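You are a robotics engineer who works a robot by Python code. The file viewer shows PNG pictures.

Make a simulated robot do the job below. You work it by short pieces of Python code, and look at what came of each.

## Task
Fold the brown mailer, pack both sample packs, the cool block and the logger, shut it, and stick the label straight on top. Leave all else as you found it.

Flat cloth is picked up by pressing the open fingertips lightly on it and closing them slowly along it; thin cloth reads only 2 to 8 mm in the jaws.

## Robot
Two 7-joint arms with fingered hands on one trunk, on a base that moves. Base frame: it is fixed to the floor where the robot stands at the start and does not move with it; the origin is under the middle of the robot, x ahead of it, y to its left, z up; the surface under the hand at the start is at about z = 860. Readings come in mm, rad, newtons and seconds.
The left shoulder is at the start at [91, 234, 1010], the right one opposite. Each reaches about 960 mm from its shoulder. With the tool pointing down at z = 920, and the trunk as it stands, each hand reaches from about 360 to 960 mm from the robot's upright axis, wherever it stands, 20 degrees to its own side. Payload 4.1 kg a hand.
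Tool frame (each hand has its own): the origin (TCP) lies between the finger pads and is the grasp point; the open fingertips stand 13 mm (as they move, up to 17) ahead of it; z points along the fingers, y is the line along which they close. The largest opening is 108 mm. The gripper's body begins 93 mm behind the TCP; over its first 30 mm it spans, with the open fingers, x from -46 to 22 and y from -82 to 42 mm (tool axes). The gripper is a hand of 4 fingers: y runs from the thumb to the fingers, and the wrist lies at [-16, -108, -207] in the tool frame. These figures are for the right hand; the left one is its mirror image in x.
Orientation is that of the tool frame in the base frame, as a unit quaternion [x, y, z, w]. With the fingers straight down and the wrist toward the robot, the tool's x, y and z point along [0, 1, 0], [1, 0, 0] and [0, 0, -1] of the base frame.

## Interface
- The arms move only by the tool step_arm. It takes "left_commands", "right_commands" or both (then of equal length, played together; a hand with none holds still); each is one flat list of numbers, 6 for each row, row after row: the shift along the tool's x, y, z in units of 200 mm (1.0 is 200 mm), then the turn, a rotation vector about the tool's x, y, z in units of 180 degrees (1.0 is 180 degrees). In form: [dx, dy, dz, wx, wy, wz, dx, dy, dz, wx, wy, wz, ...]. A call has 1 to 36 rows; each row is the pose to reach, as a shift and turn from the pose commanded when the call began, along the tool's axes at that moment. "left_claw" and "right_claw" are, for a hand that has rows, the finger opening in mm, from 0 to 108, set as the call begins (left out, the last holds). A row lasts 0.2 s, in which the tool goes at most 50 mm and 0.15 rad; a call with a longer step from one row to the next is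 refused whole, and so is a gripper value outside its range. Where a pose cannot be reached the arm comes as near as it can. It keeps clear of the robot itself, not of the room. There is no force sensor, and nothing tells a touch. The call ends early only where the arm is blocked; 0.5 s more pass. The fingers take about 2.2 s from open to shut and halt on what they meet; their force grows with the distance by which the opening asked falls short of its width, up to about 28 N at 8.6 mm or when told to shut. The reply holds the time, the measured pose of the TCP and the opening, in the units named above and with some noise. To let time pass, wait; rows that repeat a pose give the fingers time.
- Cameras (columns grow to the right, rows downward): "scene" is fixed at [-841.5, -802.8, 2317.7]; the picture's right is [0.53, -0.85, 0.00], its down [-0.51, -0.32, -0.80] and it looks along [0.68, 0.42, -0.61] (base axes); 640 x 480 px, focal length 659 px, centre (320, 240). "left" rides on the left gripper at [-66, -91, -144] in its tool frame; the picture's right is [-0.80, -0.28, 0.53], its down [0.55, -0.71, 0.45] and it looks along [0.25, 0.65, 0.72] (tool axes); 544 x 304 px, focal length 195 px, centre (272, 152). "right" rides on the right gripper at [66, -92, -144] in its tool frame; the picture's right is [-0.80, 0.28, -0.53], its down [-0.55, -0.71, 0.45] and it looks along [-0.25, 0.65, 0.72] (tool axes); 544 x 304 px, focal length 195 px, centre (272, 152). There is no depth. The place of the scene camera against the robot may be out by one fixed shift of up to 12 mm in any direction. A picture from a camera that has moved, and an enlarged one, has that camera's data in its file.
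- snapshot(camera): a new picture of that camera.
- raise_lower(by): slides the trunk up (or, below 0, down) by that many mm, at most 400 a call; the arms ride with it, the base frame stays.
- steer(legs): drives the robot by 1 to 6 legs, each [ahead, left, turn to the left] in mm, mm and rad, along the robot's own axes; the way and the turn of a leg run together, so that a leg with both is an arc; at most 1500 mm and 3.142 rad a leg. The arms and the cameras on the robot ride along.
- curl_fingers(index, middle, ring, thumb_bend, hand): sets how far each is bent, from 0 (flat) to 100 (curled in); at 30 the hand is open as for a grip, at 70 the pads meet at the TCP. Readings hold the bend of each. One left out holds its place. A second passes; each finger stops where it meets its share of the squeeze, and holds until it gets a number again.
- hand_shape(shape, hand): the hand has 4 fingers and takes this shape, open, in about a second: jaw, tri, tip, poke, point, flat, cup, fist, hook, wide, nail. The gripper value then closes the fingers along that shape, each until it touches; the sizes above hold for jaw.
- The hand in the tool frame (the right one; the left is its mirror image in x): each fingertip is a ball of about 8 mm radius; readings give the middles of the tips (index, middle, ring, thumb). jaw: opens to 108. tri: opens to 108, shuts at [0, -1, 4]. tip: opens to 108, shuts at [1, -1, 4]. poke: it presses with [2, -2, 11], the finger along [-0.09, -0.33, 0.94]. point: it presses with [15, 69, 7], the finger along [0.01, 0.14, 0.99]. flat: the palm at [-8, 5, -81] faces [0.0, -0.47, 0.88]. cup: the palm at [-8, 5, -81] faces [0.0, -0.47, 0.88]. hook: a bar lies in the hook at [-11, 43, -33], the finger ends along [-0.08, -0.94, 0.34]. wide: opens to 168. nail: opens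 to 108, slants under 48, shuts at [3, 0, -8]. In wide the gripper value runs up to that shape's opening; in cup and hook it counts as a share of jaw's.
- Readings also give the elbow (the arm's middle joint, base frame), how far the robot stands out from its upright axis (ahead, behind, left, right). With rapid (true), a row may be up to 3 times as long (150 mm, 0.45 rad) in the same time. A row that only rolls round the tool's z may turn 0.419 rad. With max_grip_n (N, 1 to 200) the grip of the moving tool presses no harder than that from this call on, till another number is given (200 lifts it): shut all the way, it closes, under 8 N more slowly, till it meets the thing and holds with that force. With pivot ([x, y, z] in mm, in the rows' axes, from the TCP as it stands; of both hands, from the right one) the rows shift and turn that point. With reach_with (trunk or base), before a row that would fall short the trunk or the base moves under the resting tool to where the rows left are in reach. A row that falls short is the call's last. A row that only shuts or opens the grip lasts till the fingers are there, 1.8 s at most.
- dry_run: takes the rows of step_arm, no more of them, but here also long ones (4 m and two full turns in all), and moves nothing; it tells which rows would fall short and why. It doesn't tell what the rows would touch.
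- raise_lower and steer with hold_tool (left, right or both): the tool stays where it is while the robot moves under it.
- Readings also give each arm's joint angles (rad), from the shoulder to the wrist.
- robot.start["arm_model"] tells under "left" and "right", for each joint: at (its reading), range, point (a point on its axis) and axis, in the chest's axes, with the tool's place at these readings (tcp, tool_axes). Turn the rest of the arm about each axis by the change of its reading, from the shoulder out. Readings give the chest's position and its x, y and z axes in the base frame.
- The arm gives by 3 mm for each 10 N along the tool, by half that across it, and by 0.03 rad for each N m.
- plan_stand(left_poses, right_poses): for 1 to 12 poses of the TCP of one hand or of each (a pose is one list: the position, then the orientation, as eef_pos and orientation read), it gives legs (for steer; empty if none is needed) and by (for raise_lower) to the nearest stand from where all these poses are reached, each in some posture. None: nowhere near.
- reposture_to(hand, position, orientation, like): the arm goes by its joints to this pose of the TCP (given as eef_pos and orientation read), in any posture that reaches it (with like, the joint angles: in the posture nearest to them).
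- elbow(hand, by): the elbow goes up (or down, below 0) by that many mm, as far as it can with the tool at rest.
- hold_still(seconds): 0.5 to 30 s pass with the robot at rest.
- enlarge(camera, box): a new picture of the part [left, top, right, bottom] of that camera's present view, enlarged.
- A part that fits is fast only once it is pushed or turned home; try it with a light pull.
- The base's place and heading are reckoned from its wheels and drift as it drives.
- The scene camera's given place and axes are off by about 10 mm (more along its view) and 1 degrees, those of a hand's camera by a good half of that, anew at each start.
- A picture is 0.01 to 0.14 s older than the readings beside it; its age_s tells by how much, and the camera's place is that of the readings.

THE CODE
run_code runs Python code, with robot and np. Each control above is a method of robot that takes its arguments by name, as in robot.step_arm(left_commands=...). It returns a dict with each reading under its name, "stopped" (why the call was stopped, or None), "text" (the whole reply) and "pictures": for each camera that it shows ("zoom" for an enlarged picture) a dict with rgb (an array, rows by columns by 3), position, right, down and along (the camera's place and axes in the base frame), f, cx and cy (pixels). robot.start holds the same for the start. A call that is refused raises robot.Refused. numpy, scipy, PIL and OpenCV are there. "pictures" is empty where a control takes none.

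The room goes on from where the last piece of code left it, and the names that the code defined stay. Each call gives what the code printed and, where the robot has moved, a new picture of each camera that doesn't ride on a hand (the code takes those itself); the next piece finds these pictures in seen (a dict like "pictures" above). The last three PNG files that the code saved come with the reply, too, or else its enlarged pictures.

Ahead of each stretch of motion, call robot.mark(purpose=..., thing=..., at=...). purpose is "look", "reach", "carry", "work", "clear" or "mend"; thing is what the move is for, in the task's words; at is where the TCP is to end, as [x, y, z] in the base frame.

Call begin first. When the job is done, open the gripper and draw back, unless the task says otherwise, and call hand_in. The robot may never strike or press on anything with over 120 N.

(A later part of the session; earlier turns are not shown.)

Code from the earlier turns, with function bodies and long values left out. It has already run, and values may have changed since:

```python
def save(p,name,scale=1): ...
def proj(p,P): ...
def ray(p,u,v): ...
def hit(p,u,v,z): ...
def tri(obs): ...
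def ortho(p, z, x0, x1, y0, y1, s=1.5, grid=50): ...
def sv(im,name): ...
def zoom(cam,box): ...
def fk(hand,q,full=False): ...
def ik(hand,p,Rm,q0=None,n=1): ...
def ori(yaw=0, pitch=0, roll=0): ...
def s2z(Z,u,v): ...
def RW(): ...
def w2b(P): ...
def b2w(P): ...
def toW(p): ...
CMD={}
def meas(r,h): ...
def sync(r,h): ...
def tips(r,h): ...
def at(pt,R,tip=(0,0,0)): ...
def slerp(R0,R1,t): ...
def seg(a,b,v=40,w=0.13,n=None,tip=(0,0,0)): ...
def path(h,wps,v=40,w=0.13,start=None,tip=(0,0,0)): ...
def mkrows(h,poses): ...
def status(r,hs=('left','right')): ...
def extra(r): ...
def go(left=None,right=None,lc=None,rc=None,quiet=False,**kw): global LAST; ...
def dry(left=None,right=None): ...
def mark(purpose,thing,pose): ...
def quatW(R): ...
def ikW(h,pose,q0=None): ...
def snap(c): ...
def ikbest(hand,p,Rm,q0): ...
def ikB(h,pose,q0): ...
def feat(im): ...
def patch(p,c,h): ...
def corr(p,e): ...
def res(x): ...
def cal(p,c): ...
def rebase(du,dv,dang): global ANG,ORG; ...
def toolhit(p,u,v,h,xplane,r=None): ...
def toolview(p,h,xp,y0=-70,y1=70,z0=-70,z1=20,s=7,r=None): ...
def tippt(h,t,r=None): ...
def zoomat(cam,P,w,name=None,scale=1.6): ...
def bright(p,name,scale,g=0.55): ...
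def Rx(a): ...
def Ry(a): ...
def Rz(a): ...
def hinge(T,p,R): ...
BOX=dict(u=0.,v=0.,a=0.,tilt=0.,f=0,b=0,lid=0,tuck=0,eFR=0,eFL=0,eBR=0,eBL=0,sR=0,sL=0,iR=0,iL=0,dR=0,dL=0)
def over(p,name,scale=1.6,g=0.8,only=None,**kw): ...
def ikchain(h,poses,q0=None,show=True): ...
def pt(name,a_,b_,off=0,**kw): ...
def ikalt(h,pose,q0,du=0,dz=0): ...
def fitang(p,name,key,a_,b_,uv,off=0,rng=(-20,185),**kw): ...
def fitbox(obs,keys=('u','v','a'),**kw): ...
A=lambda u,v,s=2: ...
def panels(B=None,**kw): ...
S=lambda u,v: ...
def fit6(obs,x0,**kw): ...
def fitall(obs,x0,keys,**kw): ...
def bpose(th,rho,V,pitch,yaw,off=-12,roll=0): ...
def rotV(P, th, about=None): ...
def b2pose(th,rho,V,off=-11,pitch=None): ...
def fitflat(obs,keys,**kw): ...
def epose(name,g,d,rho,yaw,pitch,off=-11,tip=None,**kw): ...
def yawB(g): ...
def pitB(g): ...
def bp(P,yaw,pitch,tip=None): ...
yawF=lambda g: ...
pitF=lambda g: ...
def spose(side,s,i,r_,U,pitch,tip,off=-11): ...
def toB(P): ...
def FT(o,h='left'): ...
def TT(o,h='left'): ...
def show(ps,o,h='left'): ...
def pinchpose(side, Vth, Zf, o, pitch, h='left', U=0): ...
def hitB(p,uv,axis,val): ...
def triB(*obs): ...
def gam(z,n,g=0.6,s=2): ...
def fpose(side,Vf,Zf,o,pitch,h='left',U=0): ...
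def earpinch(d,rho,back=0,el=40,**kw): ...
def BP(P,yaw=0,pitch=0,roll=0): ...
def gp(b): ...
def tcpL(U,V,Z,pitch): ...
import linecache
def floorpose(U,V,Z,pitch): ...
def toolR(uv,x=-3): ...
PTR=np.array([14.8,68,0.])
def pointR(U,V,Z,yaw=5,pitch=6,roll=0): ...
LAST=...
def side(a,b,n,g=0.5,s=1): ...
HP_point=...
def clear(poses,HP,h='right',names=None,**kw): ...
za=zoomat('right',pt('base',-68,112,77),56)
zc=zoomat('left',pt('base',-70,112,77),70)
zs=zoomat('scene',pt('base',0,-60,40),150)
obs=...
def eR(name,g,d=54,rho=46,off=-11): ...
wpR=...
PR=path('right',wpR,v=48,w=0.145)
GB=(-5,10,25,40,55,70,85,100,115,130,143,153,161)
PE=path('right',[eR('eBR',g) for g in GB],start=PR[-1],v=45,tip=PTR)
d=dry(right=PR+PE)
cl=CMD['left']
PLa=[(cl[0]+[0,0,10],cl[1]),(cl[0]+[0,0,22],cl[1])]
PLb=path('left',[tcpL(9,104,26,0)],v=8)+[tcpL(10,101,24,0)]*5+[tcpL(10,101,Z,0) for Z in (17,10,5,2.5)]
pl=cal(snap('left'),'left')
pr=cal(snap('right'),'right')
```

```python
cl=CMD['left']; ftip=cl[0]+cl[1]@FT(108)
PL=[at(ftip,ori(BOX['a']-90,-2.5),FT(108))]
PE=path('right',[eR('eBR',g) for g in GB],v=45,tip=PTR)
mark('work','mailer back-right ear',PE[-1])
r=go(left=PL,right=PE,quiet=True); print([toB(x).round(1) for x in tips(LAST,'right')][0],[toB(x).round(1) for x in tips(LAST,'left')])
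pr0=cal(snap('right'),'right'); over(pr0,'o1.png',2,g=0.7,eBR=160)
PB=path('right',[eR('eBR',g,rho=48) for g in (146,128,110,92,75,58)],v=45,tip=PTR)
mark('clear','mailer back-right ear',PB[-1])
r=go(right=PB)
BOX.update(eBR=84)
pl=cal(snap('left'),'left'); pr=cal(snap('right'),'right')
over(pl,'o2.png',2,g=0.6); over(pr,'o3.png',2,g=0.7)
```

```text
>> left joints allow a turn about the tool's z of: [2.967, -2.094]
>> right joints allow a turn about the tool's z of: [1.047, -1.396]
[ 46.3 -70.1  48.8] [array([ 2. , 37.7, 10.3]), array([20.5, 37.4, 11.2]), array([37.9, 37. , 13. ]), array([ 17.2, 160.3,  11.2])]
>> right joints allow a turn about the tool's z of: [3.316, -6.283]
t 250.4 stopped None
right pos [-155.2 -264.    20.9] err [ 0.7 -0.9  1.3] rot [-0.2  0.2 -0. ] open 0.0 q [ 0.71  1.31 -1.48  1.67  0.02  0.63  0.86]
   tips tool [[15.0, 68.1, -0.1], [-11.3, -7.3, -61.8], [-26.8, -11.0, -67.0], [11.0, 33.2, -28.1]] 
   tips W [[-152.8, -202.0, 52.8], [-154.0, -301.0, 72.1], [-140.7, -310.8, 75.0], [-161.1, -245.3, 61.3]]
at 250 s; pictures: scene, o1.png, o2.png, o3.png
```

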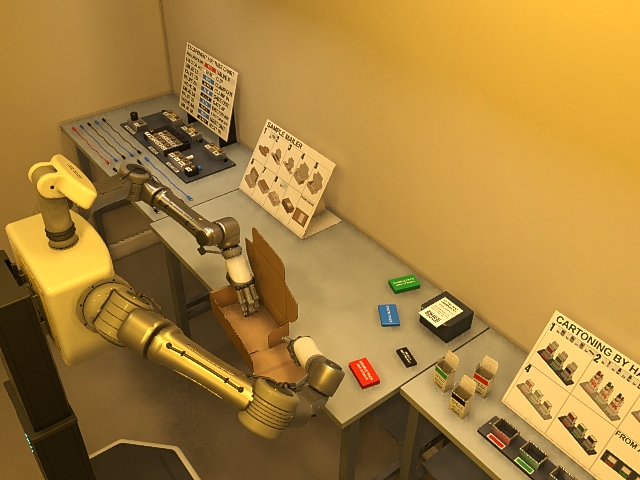

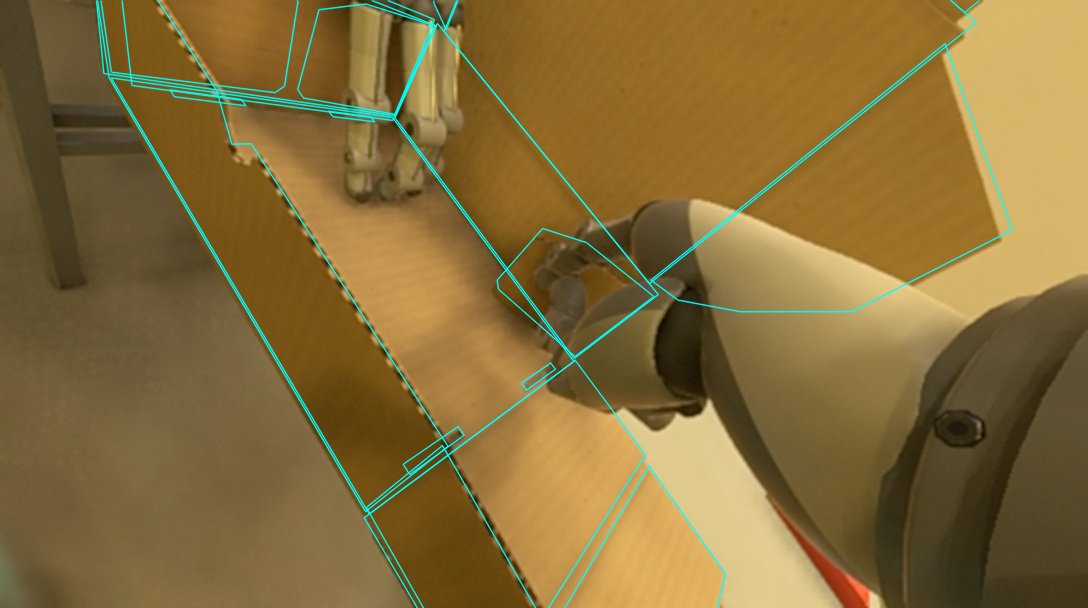

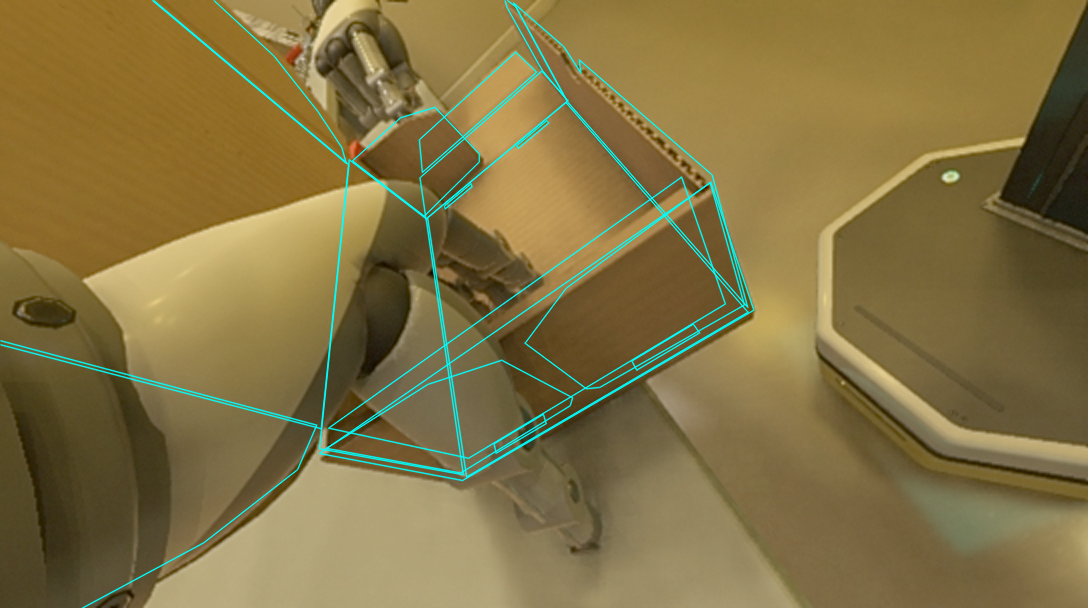

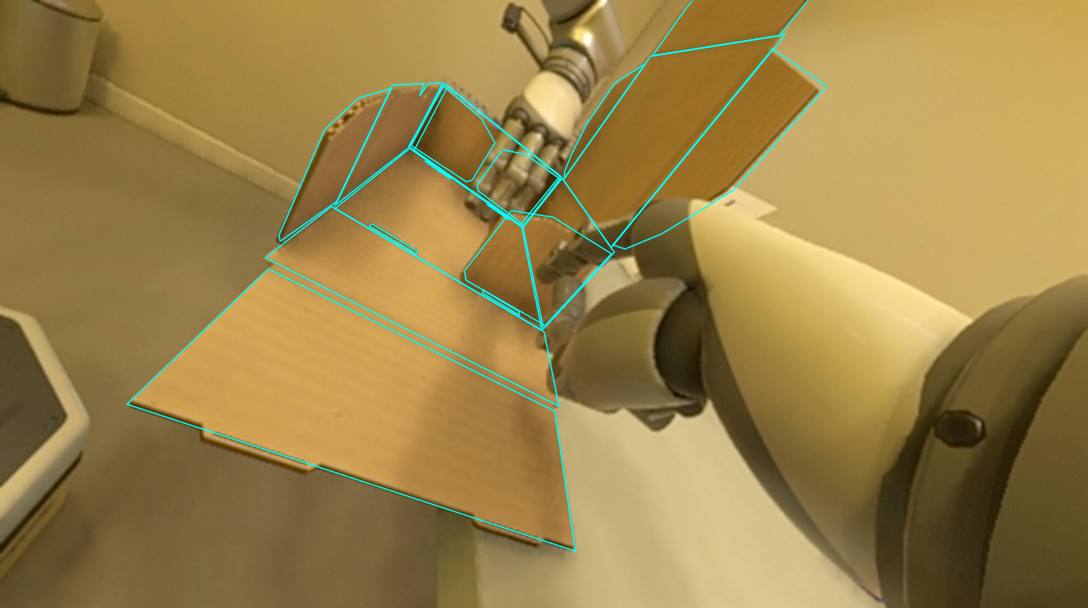

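```python
import inspect, linecache
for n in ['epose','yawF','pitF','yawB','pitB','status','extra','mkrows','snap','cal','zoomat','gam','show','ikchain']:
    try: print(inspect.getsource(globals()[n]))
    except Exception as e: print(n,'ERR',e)
keys=sorted([k for k in linecache.cache if k.startswith('code')],key=lambda s:int(''.join(c for c in s if c.isdigit()) or 0))
print(keys[-8:])
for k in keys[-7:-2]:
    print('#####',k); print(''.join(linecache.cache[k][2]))
S0=snap('scene'); PR=snap('right'); PL=snap('left')
over(S0,'s.png',1.6); over(PR,'r.png',2); over(PL,'l.png',2)
```

```text
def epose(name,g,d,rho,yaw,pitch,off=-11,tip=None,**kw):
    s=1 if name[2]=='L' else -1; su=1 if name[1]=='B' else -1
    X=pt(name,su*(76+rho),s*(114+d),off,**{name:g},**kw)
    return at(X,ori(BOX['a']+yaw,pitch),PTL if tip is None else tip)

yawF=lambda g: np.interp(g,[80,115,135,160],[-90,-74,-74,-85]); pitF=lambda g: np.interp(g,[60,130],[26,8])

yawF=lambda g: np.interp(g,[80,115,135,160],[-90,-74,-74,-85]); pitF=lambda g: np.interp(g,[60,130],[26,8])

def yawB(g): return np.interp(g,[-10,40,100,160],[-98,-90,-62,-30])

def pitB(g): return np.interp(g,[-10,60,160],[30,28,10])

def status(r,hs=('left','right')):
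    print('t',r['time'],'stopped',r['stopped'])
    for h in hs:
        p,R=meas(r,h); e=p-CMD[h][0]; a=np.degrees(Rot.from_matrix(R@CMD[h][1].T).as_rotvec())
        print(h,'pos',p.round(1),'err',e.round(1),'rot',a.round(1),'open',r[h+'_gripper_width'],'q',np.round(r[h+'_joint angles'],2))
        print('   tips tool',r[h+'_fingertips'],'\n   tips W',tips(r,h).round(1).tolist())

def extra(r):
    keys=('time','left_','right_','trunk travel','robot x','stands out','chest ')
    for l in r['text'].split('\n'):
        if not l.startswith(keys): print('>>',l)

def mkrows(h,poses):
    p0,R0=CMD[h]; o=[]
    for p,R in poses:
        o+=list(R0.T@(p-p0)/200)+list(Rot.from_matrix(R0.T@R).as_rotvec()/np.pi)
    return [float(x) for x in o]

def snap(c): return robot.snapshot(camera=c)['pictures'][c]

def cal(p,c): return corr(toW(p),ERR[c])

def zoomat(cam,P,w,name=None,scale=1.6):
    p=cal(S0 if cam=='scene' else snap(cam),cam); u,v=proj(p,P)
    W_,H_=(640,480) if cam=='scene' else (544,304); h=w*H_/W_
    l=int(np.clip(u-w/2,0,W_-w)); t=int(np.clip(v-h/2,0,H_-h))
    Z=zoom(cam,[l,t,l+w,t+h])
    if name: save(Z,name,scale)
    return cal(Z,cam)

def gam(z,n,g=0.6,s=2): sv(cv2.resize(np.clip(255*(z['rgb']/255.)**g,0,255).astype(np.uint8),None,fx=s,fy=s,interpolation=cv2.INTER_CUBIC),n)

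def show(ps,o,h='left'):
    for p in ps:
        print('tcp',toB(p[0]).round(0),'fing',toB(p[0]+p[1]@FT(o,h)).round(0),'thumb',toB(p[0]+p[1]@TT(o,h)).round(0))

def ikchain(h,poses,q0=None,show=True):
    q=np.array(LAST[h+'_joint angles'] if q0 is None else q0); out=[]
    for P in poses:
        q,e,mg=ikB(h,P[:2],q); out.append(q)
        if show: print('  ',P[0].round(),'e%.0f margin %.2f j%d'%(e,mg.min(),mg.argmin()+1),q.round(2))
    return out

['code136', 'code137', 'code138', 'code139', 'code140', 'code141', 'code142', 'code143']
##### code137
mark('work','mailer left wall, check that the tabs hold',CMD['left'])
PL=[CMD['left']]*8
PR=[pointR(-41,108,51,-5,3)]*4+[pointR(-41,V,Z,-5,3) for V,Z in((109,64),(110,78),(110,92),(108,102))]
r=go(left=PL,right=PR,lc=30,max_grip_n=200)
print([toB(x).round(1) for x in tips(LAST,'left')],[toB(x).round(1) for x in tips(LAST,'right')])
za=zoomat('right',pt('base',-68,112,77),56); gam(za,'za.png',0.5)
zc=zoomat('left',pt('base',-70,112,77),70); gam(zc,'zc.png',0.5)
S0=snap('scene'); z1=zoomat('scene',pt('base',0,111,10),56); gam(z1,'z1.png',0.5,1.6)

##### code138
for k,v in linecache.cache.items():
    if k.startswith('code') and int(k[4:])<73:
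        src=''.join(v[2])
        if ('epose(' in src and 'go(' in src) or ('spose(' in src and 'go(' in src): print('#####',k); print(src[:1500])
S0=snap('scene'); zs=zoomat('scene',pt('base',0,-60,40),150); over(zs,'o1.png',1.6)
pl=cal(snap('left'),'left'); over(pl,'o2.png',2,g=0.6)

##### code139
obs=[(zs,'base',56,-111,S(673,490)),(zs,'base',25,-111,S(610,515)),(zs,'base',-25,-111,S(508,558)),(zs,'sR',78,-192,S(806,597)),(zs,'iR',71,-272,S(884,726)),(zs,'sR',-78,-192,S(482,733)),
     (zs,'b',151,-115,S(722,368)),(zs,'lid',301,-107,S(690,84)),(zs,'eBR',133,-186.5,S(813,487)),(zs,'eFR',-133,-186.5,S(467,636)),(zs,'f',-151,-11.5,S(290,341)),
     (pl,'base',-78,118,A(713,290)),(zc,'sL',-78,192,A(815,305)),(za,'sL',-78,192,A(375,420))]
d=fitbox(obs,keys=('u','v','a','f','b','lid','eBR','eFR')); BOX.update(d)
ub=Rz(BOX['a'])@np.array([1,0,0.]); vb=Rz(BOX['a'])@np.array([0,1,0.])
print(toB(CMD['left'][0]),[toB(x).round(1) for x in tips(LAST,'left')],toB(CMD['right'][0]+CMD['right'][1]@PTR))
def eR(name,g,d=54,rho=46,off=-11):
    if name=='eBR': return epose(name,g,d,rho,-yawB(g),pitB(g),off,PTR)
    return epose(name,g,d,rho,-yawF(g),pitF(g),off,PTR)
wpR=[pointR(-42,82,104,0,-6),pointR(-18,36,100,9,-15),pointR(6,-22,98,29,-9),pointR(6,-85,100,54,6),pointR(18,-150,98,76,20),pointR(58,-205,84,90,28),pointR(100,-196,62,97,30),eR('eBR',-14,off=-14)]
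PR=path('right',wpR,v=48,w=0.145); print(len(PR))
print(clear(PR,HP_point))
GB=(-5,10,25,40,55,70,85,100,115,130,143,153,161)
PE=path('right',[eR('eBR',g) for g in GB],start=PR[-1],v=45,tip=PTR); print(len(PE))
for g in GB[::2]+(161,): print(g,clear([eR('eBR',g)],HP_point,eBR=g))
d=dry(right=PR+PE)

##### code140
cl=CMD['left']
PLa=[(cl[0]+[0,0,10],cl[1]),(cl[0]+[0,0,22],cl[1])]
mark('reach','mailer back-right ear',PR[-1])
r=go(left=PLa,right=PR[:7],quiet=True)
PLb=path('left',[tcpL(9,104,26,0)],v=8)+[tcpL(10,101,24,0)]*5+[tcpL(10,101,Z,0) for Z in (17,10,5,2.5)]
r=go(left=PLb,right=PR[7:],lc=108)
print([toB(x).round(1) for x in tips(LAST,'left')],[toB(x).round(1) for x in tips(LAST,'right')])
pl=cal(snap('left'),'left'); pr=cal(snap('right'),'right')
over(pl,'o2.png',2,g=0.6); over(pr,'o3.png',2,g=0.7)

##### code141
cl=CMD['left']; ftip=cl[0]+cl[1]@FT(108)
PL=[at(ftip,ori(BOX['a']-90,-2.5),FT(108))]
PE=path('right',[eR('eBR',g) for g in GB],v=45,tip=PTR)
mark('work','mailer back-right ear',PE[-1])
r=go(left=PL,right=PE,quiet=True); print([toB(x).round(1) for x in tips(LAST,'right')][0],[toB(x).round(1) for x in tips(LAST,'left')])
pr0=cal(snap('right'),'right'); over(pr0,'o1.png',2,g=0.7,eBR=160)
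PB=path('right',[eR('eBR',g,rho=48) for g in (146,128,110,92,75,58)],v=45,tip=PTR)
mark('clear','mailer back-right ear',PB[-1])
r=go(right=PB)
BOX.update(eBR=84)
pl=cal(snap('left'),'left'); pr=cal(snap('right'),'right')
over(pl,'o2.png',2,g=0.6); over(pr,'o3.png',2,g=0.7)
at 250 s; pictures: s.png, r.png, l.png
```

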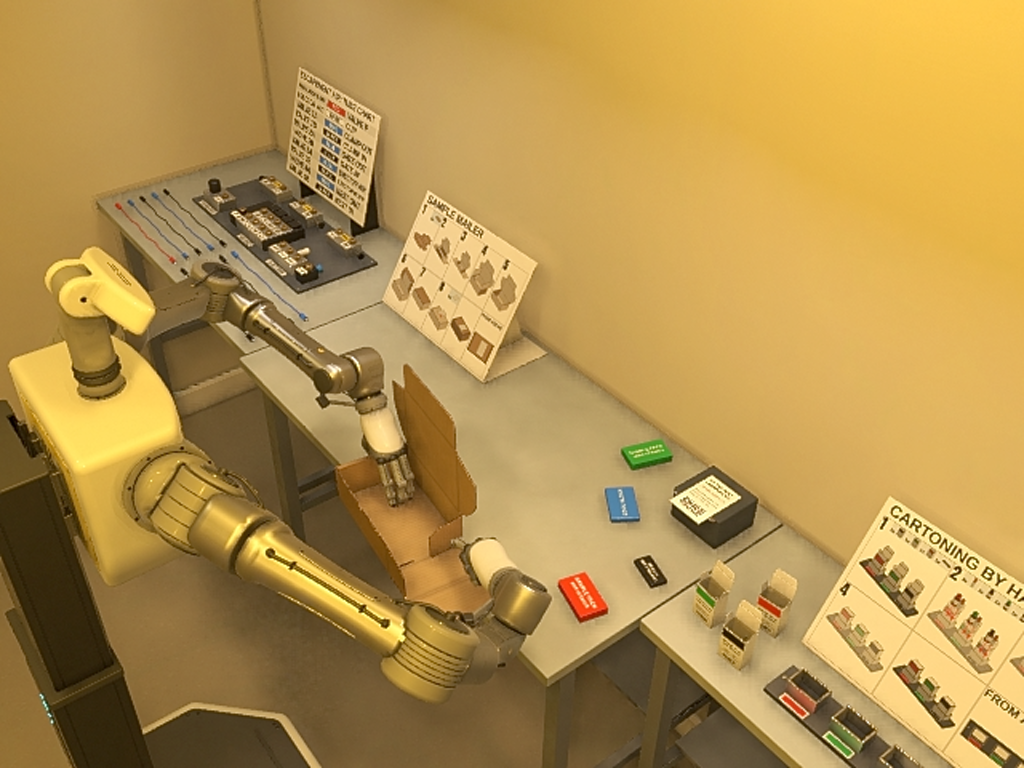

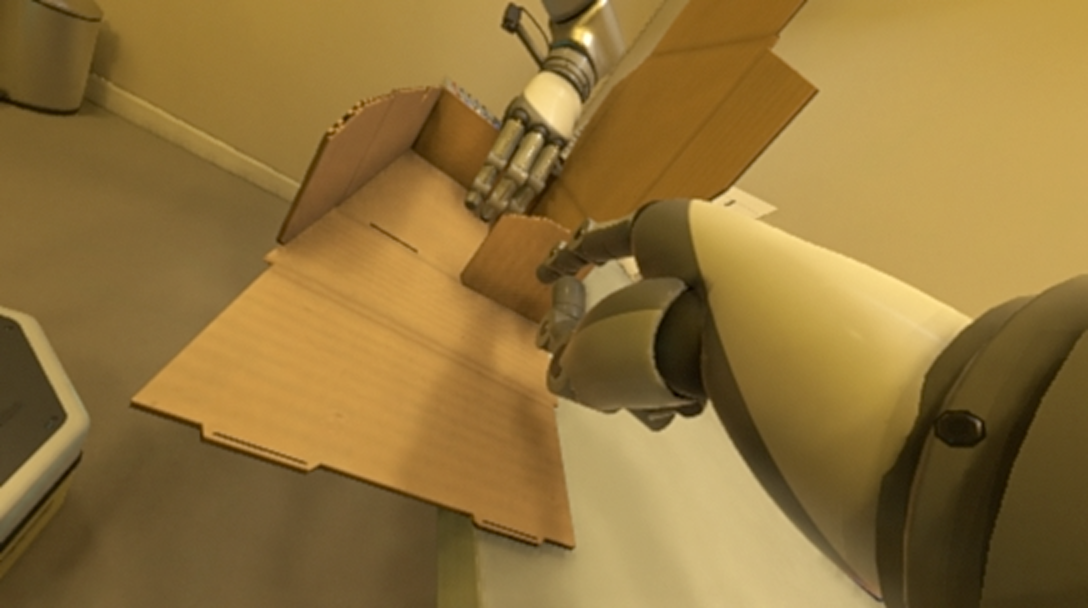

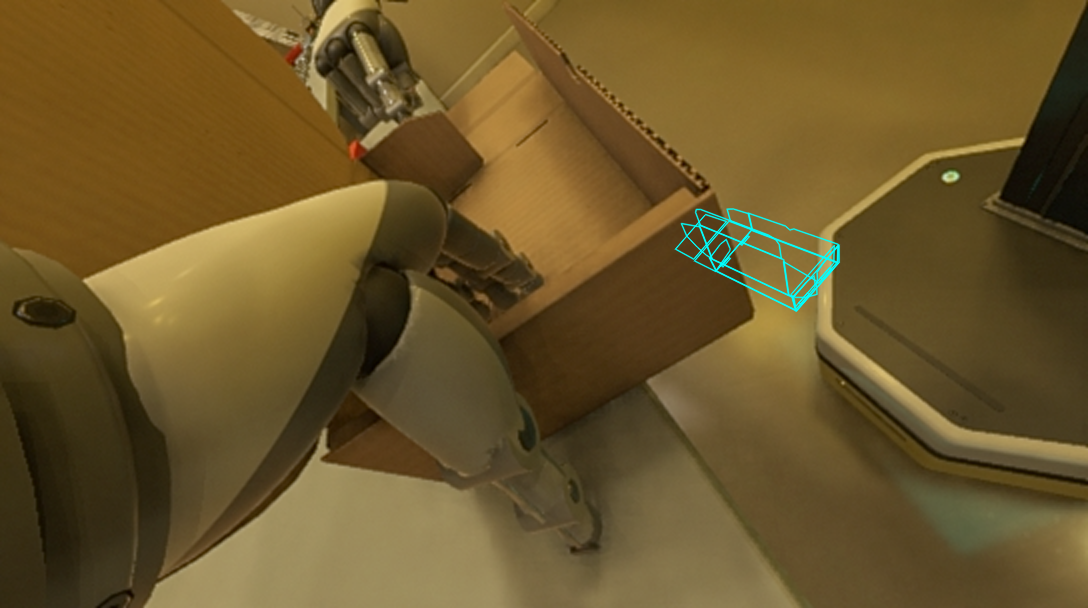

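```python
pl=cal(PL,'left'); pr=cal(PR,'right')
over(pl,'o2.png',2,g=0.6); over(pr,'o3.png',2,g=0.7)
print('now',toB(CMD['right'][0]+CMD['right'][1]@PTR))
for g in (-14,0,30,60,90,120,145,161):
    p=eR('eFR',g); print(g,toB(p[0]+p[1]@PTR).round(0),'tcp',toB(p[0]).round(0),-yawF(g),pitF(g))
wpR=[pointR(10,-200,52,86,28),pointR(-45,-213,50,88,27),pointR(-92,-211,49,90,26),eR('eFR',-14,off=-18)]
PRa=path('right',wpR,v=48,w=0.145); print(len(PRa)); print(clear(PRa,HP_point))
PE=path('right',[eR('eFR',g) for g in GB],start=PRa[-1],v=45,tip=PTR); print(len(PE))
for g in GB[::2]+(161,): print(g,clear([eR('eFR',g)],HP_point,eFR=g))
d=dry(right=PRa+PE)
print([toB(x).round(1) for x in tips(LAST,'left')])
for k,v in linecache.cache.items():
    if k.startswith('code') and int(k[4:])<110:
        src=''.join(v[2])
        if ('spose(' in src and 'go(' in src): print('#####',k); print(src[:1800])
```

```text
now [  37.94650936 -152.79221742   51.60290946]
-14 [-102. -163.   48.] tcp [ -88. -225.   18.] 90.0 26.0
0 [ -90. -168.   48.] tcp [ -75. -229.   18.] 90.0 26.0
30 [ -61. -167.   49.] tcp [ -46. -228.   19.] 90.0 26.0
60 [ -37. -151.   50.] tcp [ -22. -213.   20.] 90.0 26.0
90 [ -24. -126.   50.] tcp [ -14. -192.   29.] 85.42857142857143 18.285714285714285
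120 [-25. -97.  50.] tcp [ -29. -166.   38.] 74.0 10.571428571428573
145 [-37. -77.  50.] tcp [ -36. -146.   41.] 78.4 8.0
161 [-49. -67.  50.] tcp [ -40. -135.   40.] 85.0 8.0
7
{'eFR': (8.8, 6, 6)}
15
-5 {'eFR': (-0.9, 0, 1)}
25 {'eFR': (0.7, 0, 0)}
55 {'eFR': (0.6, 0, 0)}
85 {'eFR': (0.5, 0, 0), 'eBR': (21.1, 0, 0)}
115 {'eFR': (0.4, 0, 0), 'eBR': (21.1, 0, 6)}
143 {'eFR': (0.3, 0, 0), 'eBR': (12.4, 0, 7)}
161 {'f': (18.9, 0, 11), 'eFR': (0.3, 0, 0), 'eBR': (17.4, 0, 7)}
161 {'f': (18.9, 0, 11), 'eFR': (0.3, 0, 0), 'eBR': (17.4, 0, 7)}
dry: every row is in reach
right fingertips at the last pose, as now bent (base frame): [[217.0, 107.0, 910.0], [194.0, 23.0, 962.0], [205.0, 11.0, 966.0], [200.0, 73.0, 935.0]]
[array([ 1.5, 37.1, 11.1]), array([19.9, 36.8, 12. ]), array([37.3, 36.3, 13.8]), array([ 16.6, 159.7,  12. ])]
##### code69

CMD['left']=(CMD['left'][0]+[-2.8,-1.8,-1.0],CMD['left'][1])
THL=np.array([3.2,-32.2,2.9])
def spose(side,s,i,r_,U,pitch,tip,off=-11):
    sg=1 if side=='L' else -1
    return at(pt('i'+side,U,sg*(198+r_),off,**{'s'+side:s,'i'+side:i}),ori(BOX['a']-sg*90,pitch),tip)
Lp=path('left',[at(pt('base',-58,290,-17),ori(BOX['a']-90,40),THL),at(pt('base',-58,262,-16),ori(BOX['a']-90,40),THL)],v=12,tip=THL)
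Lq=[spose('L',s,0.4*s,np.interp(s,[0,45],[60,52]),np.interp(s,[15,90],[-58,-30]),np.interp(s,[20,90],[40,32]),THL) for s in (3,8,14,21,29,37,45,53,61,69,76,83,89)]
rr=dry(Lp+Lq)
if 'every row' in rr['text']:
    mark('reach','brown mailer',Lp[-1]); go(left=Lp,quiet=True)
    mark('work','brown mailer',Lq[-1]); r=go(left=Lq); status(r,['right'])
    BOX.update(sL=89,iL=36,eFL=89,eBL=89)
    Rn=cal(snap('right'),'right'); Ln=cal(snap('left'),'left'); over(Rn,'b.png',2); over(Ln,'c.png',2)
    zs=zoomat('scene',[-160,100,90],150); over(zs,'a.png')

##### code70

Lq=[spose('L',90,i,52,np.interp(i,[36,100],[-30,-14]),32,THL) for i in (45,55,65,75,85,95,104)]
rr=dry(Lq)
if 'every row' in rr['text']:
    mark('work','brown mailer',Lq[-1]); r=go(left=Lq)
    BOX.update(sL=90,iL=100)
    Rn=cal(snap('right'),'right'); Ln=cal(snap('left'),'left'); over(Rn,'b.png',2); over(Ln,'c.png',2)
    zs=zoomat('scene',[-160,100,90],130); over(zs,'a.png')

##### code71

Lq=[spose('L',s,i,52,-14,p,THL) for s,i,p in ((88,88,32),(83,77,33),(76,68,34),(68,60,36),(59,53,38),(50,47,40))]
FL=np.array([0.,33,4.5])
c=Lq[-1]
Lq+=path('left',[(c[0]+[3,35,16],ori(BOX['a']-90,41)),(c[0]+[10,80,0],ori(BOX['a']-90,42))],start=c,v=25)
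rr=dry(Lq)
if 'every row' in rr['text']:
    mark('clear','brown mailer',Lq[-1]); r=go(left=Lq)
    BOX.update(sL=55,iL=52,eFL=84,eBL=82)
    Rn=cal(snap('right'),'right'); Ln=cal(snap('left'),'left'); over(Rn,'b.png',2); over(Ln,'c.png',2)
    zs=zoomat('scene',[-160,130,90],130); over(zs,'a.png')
at 250 s; pictures: scene, o2.png, o3.png
```

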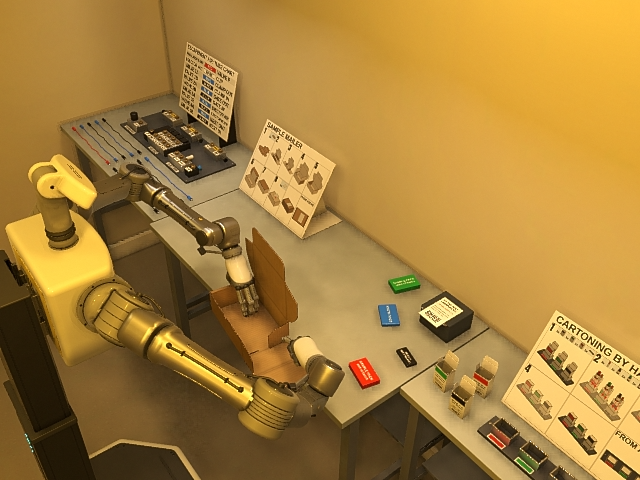

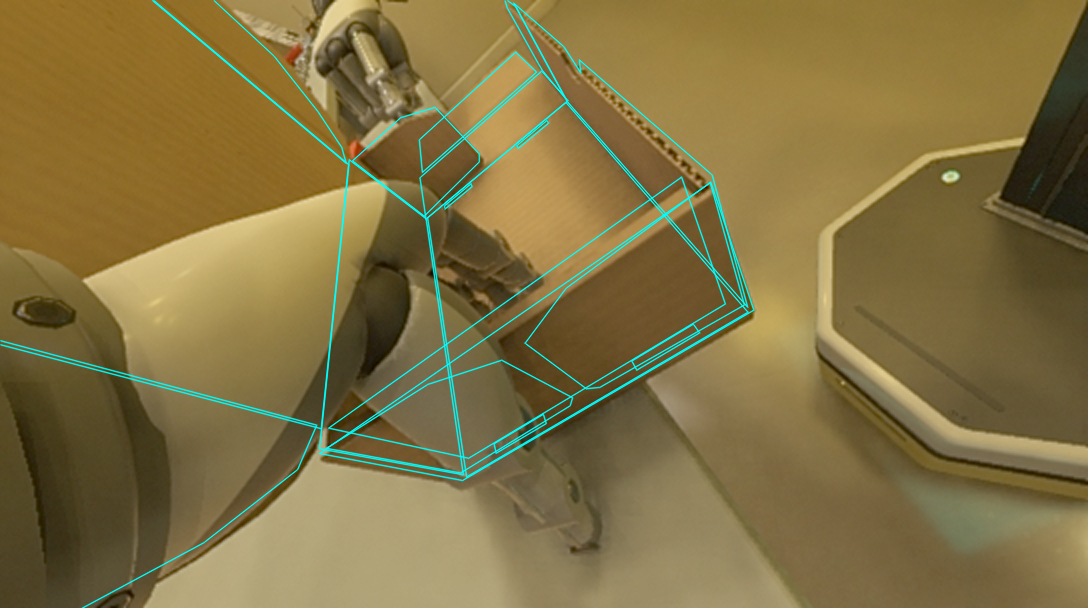

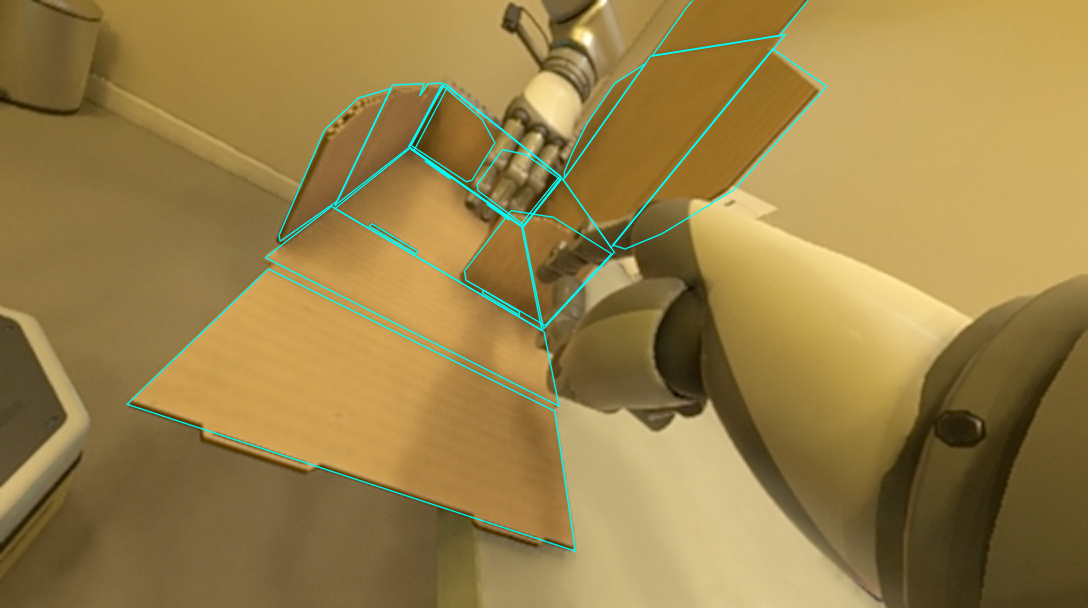

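```python
mark('reach','mailer front-right ear',PRa[-1])
r=go(right=PRa,quiet=True)
mark('work','mailer front-right ear',PE[-1])
r=go(right=PE,quiet=True); print([toB(x).round(1) for x in tips(LAST,'right')][0],[toB(x).round(1) for x in tips(LAST,'left')])
pr0=cal(snap('right'),'right'); over(pr0,'o1.png',2,g=0.7,eFR=160)
PB=path('right',[eR('eFR',g,rho=48) for g in (146,128,110,92,75,58)],v=45,tip=PTR)
mark('clear','mailer front-right ear',PB[-1])
r=go(right=PB)
BOX.update(eFR=84)
pl=cal(snap('left'),'left'); pr=cal(snap('right'),'right')
over(pl,'o2.png',2,g=0.6); over(pr,'o3.png',2,g=0.7)
```

```text
>> right joints allow a turn about the tool's z of: [1.745, -4.363]
>> right joints allow a turn about the tool's z of: [2.443, -4.887]
[-48.6 -66.5  51.2] [array([ 3.2, 37.7, 10.9]), array([21.3, 37.7, 11. ]), array([39. , 37.1, 13.8]), array([ 17.9, 160.4,  12. ])]
>> right joints allow a turn about the tool's z of: [3.316, -6.283]
t 257.8 stopped None
right pos [-222.5 -253.6   23.7] err [0.1 0.  1.6] rot [0.2 0.1 0.1] open 0.0 q [ 0.68  1.37 -1.49  1.78 -0.13  0.67  0.88]
   tips tool [[15.0, 68.1, -0.1], [-11.3, -7.3, -61.8], [-26.8, -11.0, -67.0], [11.0, 33.2, -28.1]] 
   tips W [[-229.2, -191.0, 53.8], [-215.6, -288.6, 75.9], [-201.0, -296.2, 78.9], [-231.0, -234.8, 63.6]]
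at 258 s; pictures: scene, o1.png, o2.png, o3.png
```

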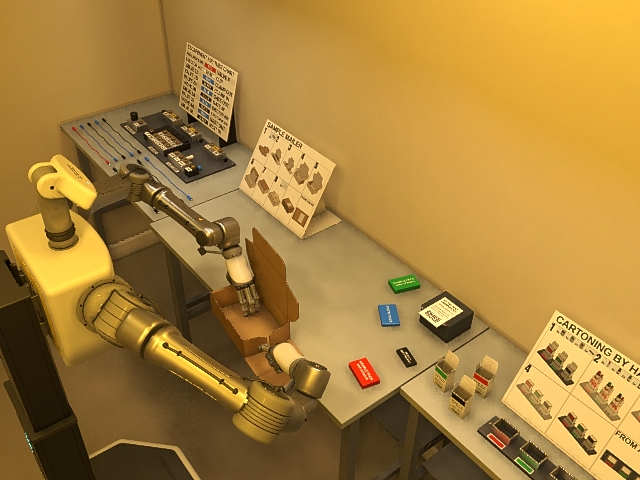

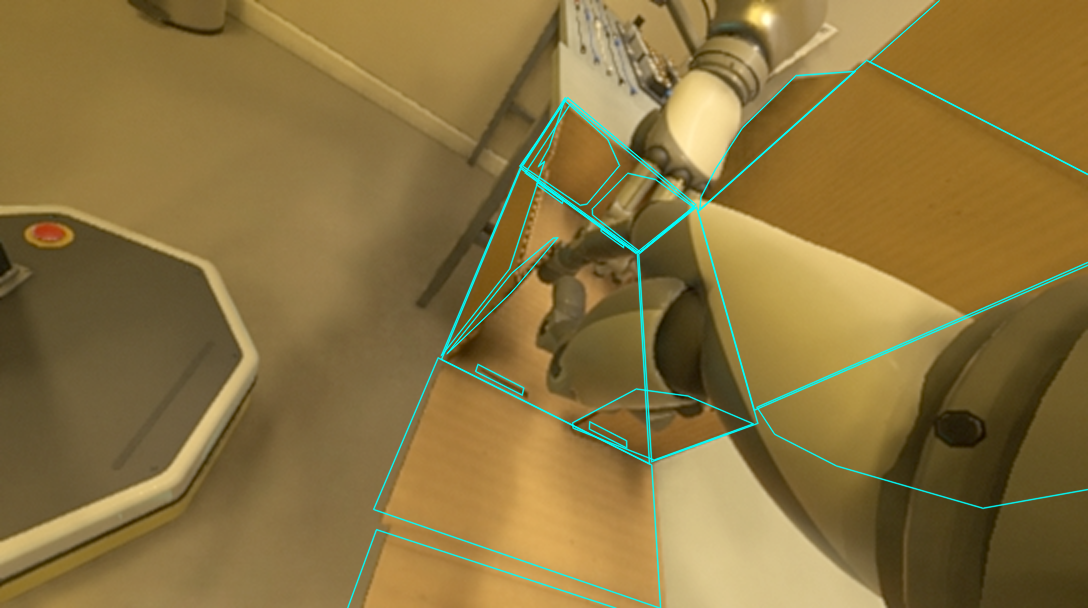

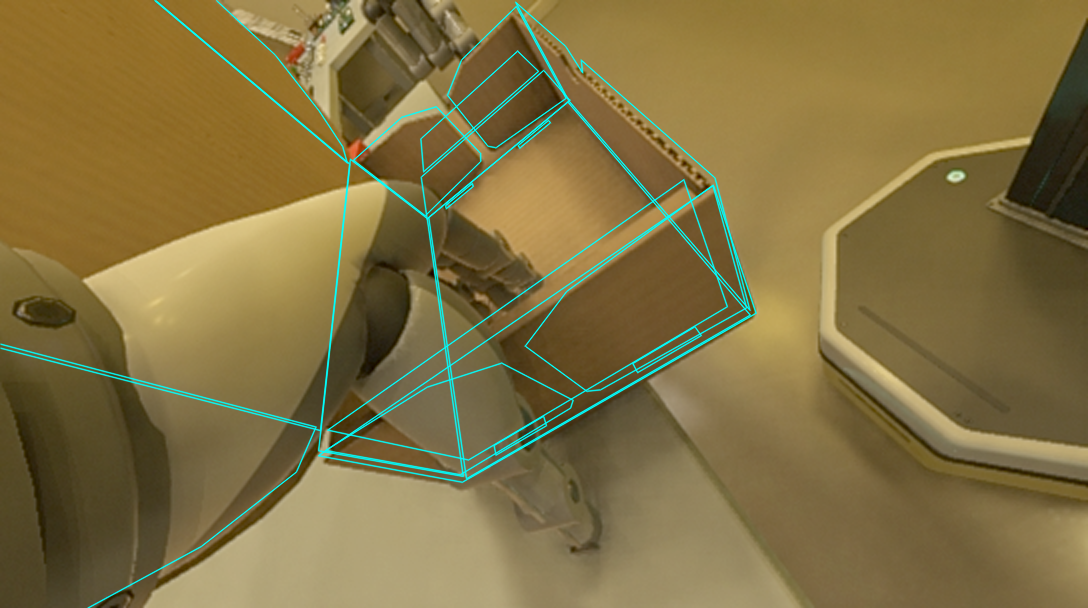

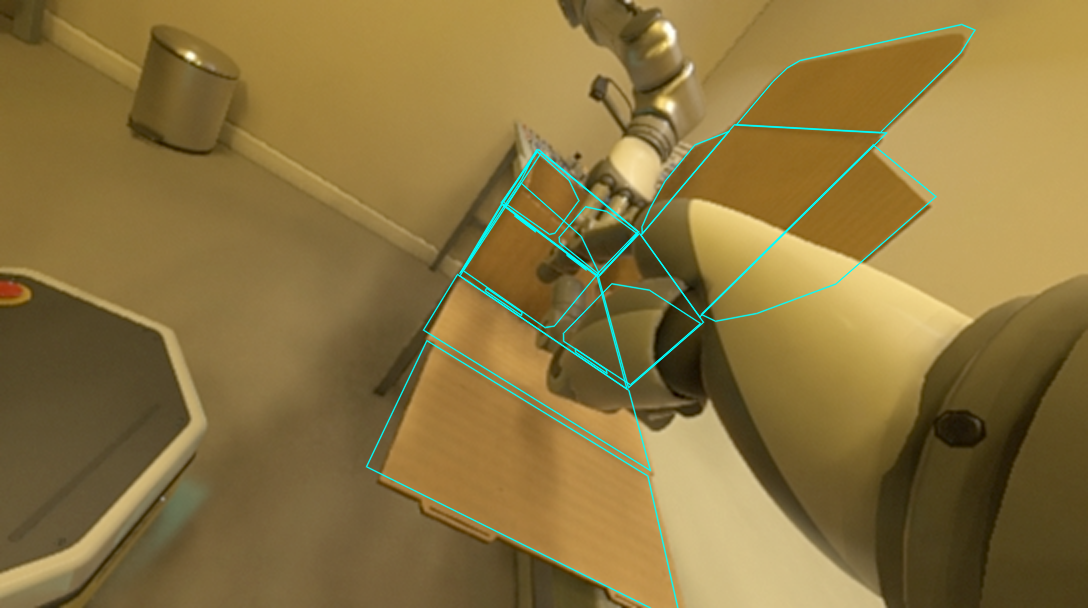

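```python
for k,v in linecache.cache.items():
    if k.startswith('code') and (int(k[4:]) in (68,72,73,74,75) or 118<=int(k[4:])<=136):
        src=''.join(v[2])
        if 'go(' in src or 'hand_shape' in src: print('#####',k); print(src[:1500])
S0=snap('scene'); zs=zoomat('scene',pt('base',0,-80,40),150); over(zs,'o1.png',1.6)
```

```text
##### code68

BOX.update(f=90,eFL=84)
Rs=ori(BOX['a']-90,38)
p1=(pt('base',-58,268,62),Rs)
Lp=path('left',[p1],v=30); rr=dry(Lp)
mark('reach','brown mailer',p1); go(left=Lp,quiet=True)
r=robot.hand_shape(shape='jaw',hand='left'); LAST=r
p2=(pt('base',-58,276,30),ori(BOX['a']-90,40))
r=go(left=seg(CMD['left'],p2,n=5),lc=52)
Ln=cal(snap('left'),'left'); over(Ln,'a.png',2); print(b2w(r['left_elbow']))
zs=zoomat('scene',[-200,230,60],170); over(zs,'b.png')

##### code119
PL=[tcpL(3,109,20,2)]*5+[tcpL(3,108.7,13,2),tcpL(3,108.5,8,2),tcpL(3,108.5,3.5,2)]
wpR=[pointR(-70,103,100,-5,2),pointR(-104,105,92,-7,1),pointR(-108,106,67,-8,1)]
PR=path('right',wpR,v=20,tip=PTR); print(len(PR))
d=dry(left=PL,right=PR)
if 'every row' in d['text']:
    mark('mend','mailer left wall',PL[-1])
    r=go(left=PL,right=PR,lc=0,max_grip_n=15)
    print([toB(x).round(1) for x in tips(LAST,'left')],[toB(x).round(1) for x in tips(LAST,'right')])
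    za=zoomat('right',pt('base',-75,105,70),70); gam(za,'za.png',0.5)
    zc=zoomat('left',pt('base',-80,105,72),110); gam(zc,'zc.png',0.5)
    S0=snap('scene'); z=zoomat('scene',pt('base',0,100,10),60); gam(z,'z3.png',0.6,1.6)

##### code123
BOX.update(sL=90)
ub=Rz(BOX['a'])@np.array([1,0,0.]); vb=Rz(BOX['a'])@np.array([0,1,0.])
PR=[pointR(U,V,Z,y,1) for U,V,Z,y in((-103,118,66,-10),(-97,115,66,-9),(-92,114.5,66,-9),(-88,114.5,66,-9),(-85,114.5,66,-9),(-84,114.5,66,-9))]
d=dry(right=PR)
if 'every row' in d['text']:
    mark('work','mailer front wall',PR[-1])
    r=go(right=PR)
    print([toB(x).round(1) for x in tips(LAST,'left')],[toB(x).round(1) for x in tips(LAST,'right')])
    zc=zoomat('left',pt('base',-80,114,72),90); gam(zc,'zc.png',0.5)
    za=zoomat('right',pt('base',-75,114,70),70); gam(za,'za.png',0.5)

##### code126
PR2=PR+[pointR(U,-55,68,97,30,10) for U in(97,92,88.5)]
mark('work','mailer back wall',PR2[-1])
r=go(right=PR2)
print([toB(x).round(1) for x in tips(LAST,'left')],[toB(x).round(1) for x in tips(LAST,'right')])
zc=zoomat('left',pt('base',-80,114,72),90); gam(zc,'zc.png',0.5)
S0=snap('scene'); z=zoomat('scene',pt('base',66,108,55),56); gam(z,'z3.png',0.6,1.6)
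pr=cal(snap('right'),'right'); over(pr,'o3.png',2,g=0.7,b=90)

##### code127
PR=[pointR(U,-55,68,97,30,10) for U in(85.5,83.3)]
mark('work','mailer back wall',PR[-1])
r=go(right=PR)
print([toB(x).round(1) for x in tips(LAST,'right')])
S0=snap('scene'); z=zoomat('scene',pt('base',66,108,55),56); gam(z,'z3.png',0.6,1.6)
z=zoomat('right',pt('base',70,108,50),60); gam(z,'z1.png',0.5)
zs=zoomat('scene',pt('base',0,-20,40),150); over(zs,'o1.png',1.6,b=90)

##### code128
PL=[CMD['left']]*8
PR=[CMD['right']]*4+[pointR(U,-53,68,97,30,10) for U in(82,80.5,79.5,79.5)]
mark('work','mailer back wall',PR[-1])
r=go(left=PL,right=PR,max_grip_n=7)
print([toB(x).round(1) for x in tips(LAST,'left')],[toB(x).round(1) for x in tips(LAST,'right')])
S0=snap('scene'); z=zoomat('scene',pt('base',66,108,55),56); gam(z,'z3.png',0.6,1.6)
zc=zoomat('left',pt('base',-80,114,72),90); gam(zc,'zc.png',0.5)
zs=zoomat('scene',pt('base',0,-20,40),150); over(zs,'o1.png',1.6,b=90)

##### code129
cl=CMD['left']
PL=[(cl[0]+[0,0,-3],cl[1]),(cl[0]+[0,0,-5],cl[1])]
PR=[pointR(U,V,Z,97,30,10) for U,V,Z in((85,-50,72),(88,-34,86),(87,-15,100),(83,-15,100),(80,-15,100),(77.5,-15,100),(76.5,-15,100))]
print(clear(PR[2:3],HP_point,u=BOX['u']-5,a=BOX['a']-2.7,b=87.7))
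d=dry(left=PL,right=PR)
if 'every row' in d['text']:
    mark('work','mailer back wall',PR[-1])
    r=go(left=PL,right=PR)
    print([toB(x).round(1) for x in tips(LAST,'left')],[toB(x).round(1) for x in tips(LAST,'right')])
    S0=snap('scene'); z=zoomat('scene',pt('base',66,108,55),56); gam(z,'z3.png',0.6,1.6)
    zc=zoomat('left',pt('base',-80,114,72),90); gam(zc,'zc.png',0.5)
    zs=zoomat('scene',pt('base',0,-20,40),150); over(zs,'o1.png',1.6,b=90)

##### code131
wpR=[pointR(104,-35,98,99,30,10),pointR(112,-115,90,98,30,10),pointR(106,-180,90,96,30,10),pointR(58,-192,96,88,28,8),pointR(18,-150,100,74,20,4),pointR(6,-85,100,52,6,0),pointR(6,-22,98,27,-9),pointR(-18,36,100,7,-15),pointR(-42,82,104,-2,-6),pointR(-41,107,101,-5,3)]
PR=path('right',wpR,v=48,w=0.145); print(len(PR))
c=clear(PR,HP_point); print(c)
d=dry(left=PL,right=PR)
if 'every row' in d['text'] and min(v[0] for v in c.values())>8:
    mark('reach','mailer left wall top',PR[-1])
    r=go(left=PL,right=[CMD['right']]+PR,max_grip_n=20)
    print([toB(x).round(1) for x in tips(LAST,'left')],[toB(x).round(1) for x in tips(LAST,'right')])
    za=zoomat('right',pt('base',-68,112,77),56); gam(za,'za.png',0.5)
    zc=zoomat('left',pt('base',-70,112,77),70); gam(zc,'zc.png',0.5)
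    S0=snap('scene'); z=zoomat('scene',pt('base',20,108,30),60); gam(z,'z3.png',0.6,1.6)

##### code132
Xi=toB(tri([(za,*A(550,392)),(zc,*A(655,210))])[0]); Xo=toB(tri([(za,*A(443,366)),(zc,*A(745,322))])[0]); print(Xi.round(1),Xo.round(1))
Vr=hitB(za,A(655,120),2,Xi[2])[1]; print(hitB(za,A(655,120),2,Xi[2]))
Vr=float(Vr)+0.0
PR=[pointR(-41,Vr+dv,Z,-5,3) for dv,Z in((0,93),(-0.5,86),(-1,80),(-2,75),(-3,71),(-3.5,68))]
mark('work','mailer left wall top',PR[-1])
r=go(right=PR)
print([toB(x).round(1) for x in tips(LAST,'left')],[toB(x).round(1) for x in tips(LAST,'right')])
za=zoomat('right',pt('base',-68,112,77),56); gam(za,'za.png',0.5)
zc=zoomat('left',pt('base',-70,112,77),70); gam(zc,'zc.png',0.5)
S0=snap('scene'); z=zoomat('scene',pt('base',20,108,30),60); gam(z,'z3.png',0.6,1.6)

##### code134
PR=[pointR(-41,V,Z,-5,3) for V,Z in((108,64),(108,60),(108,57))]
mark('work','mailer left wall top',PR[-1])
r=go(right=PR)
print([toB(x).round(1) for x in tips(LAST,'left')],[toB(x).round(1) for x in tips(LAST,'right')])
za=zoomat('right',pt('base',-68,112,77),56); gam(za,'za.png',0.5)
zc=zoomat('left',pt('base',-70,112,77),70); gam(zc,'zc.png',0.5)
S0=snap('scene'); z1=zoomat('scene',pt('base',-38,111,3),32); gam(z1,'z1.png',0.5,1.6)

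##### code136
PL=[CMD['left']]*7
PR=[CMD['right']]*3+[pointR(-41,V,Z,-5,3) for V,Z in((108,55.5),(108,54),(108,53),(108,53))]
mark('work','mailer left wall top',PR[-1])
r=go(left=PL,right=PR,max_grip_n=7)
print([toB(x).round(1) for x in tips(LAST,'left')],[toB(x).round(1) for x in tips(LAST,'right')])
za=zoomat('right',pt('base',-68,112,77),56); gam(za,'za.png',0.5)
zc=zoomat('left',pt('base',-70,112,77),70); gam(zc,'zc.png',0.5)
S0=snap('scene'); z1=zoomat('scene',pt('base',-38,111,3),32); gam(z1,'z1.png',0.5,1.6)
at 258 s; pictures: o1.png
```

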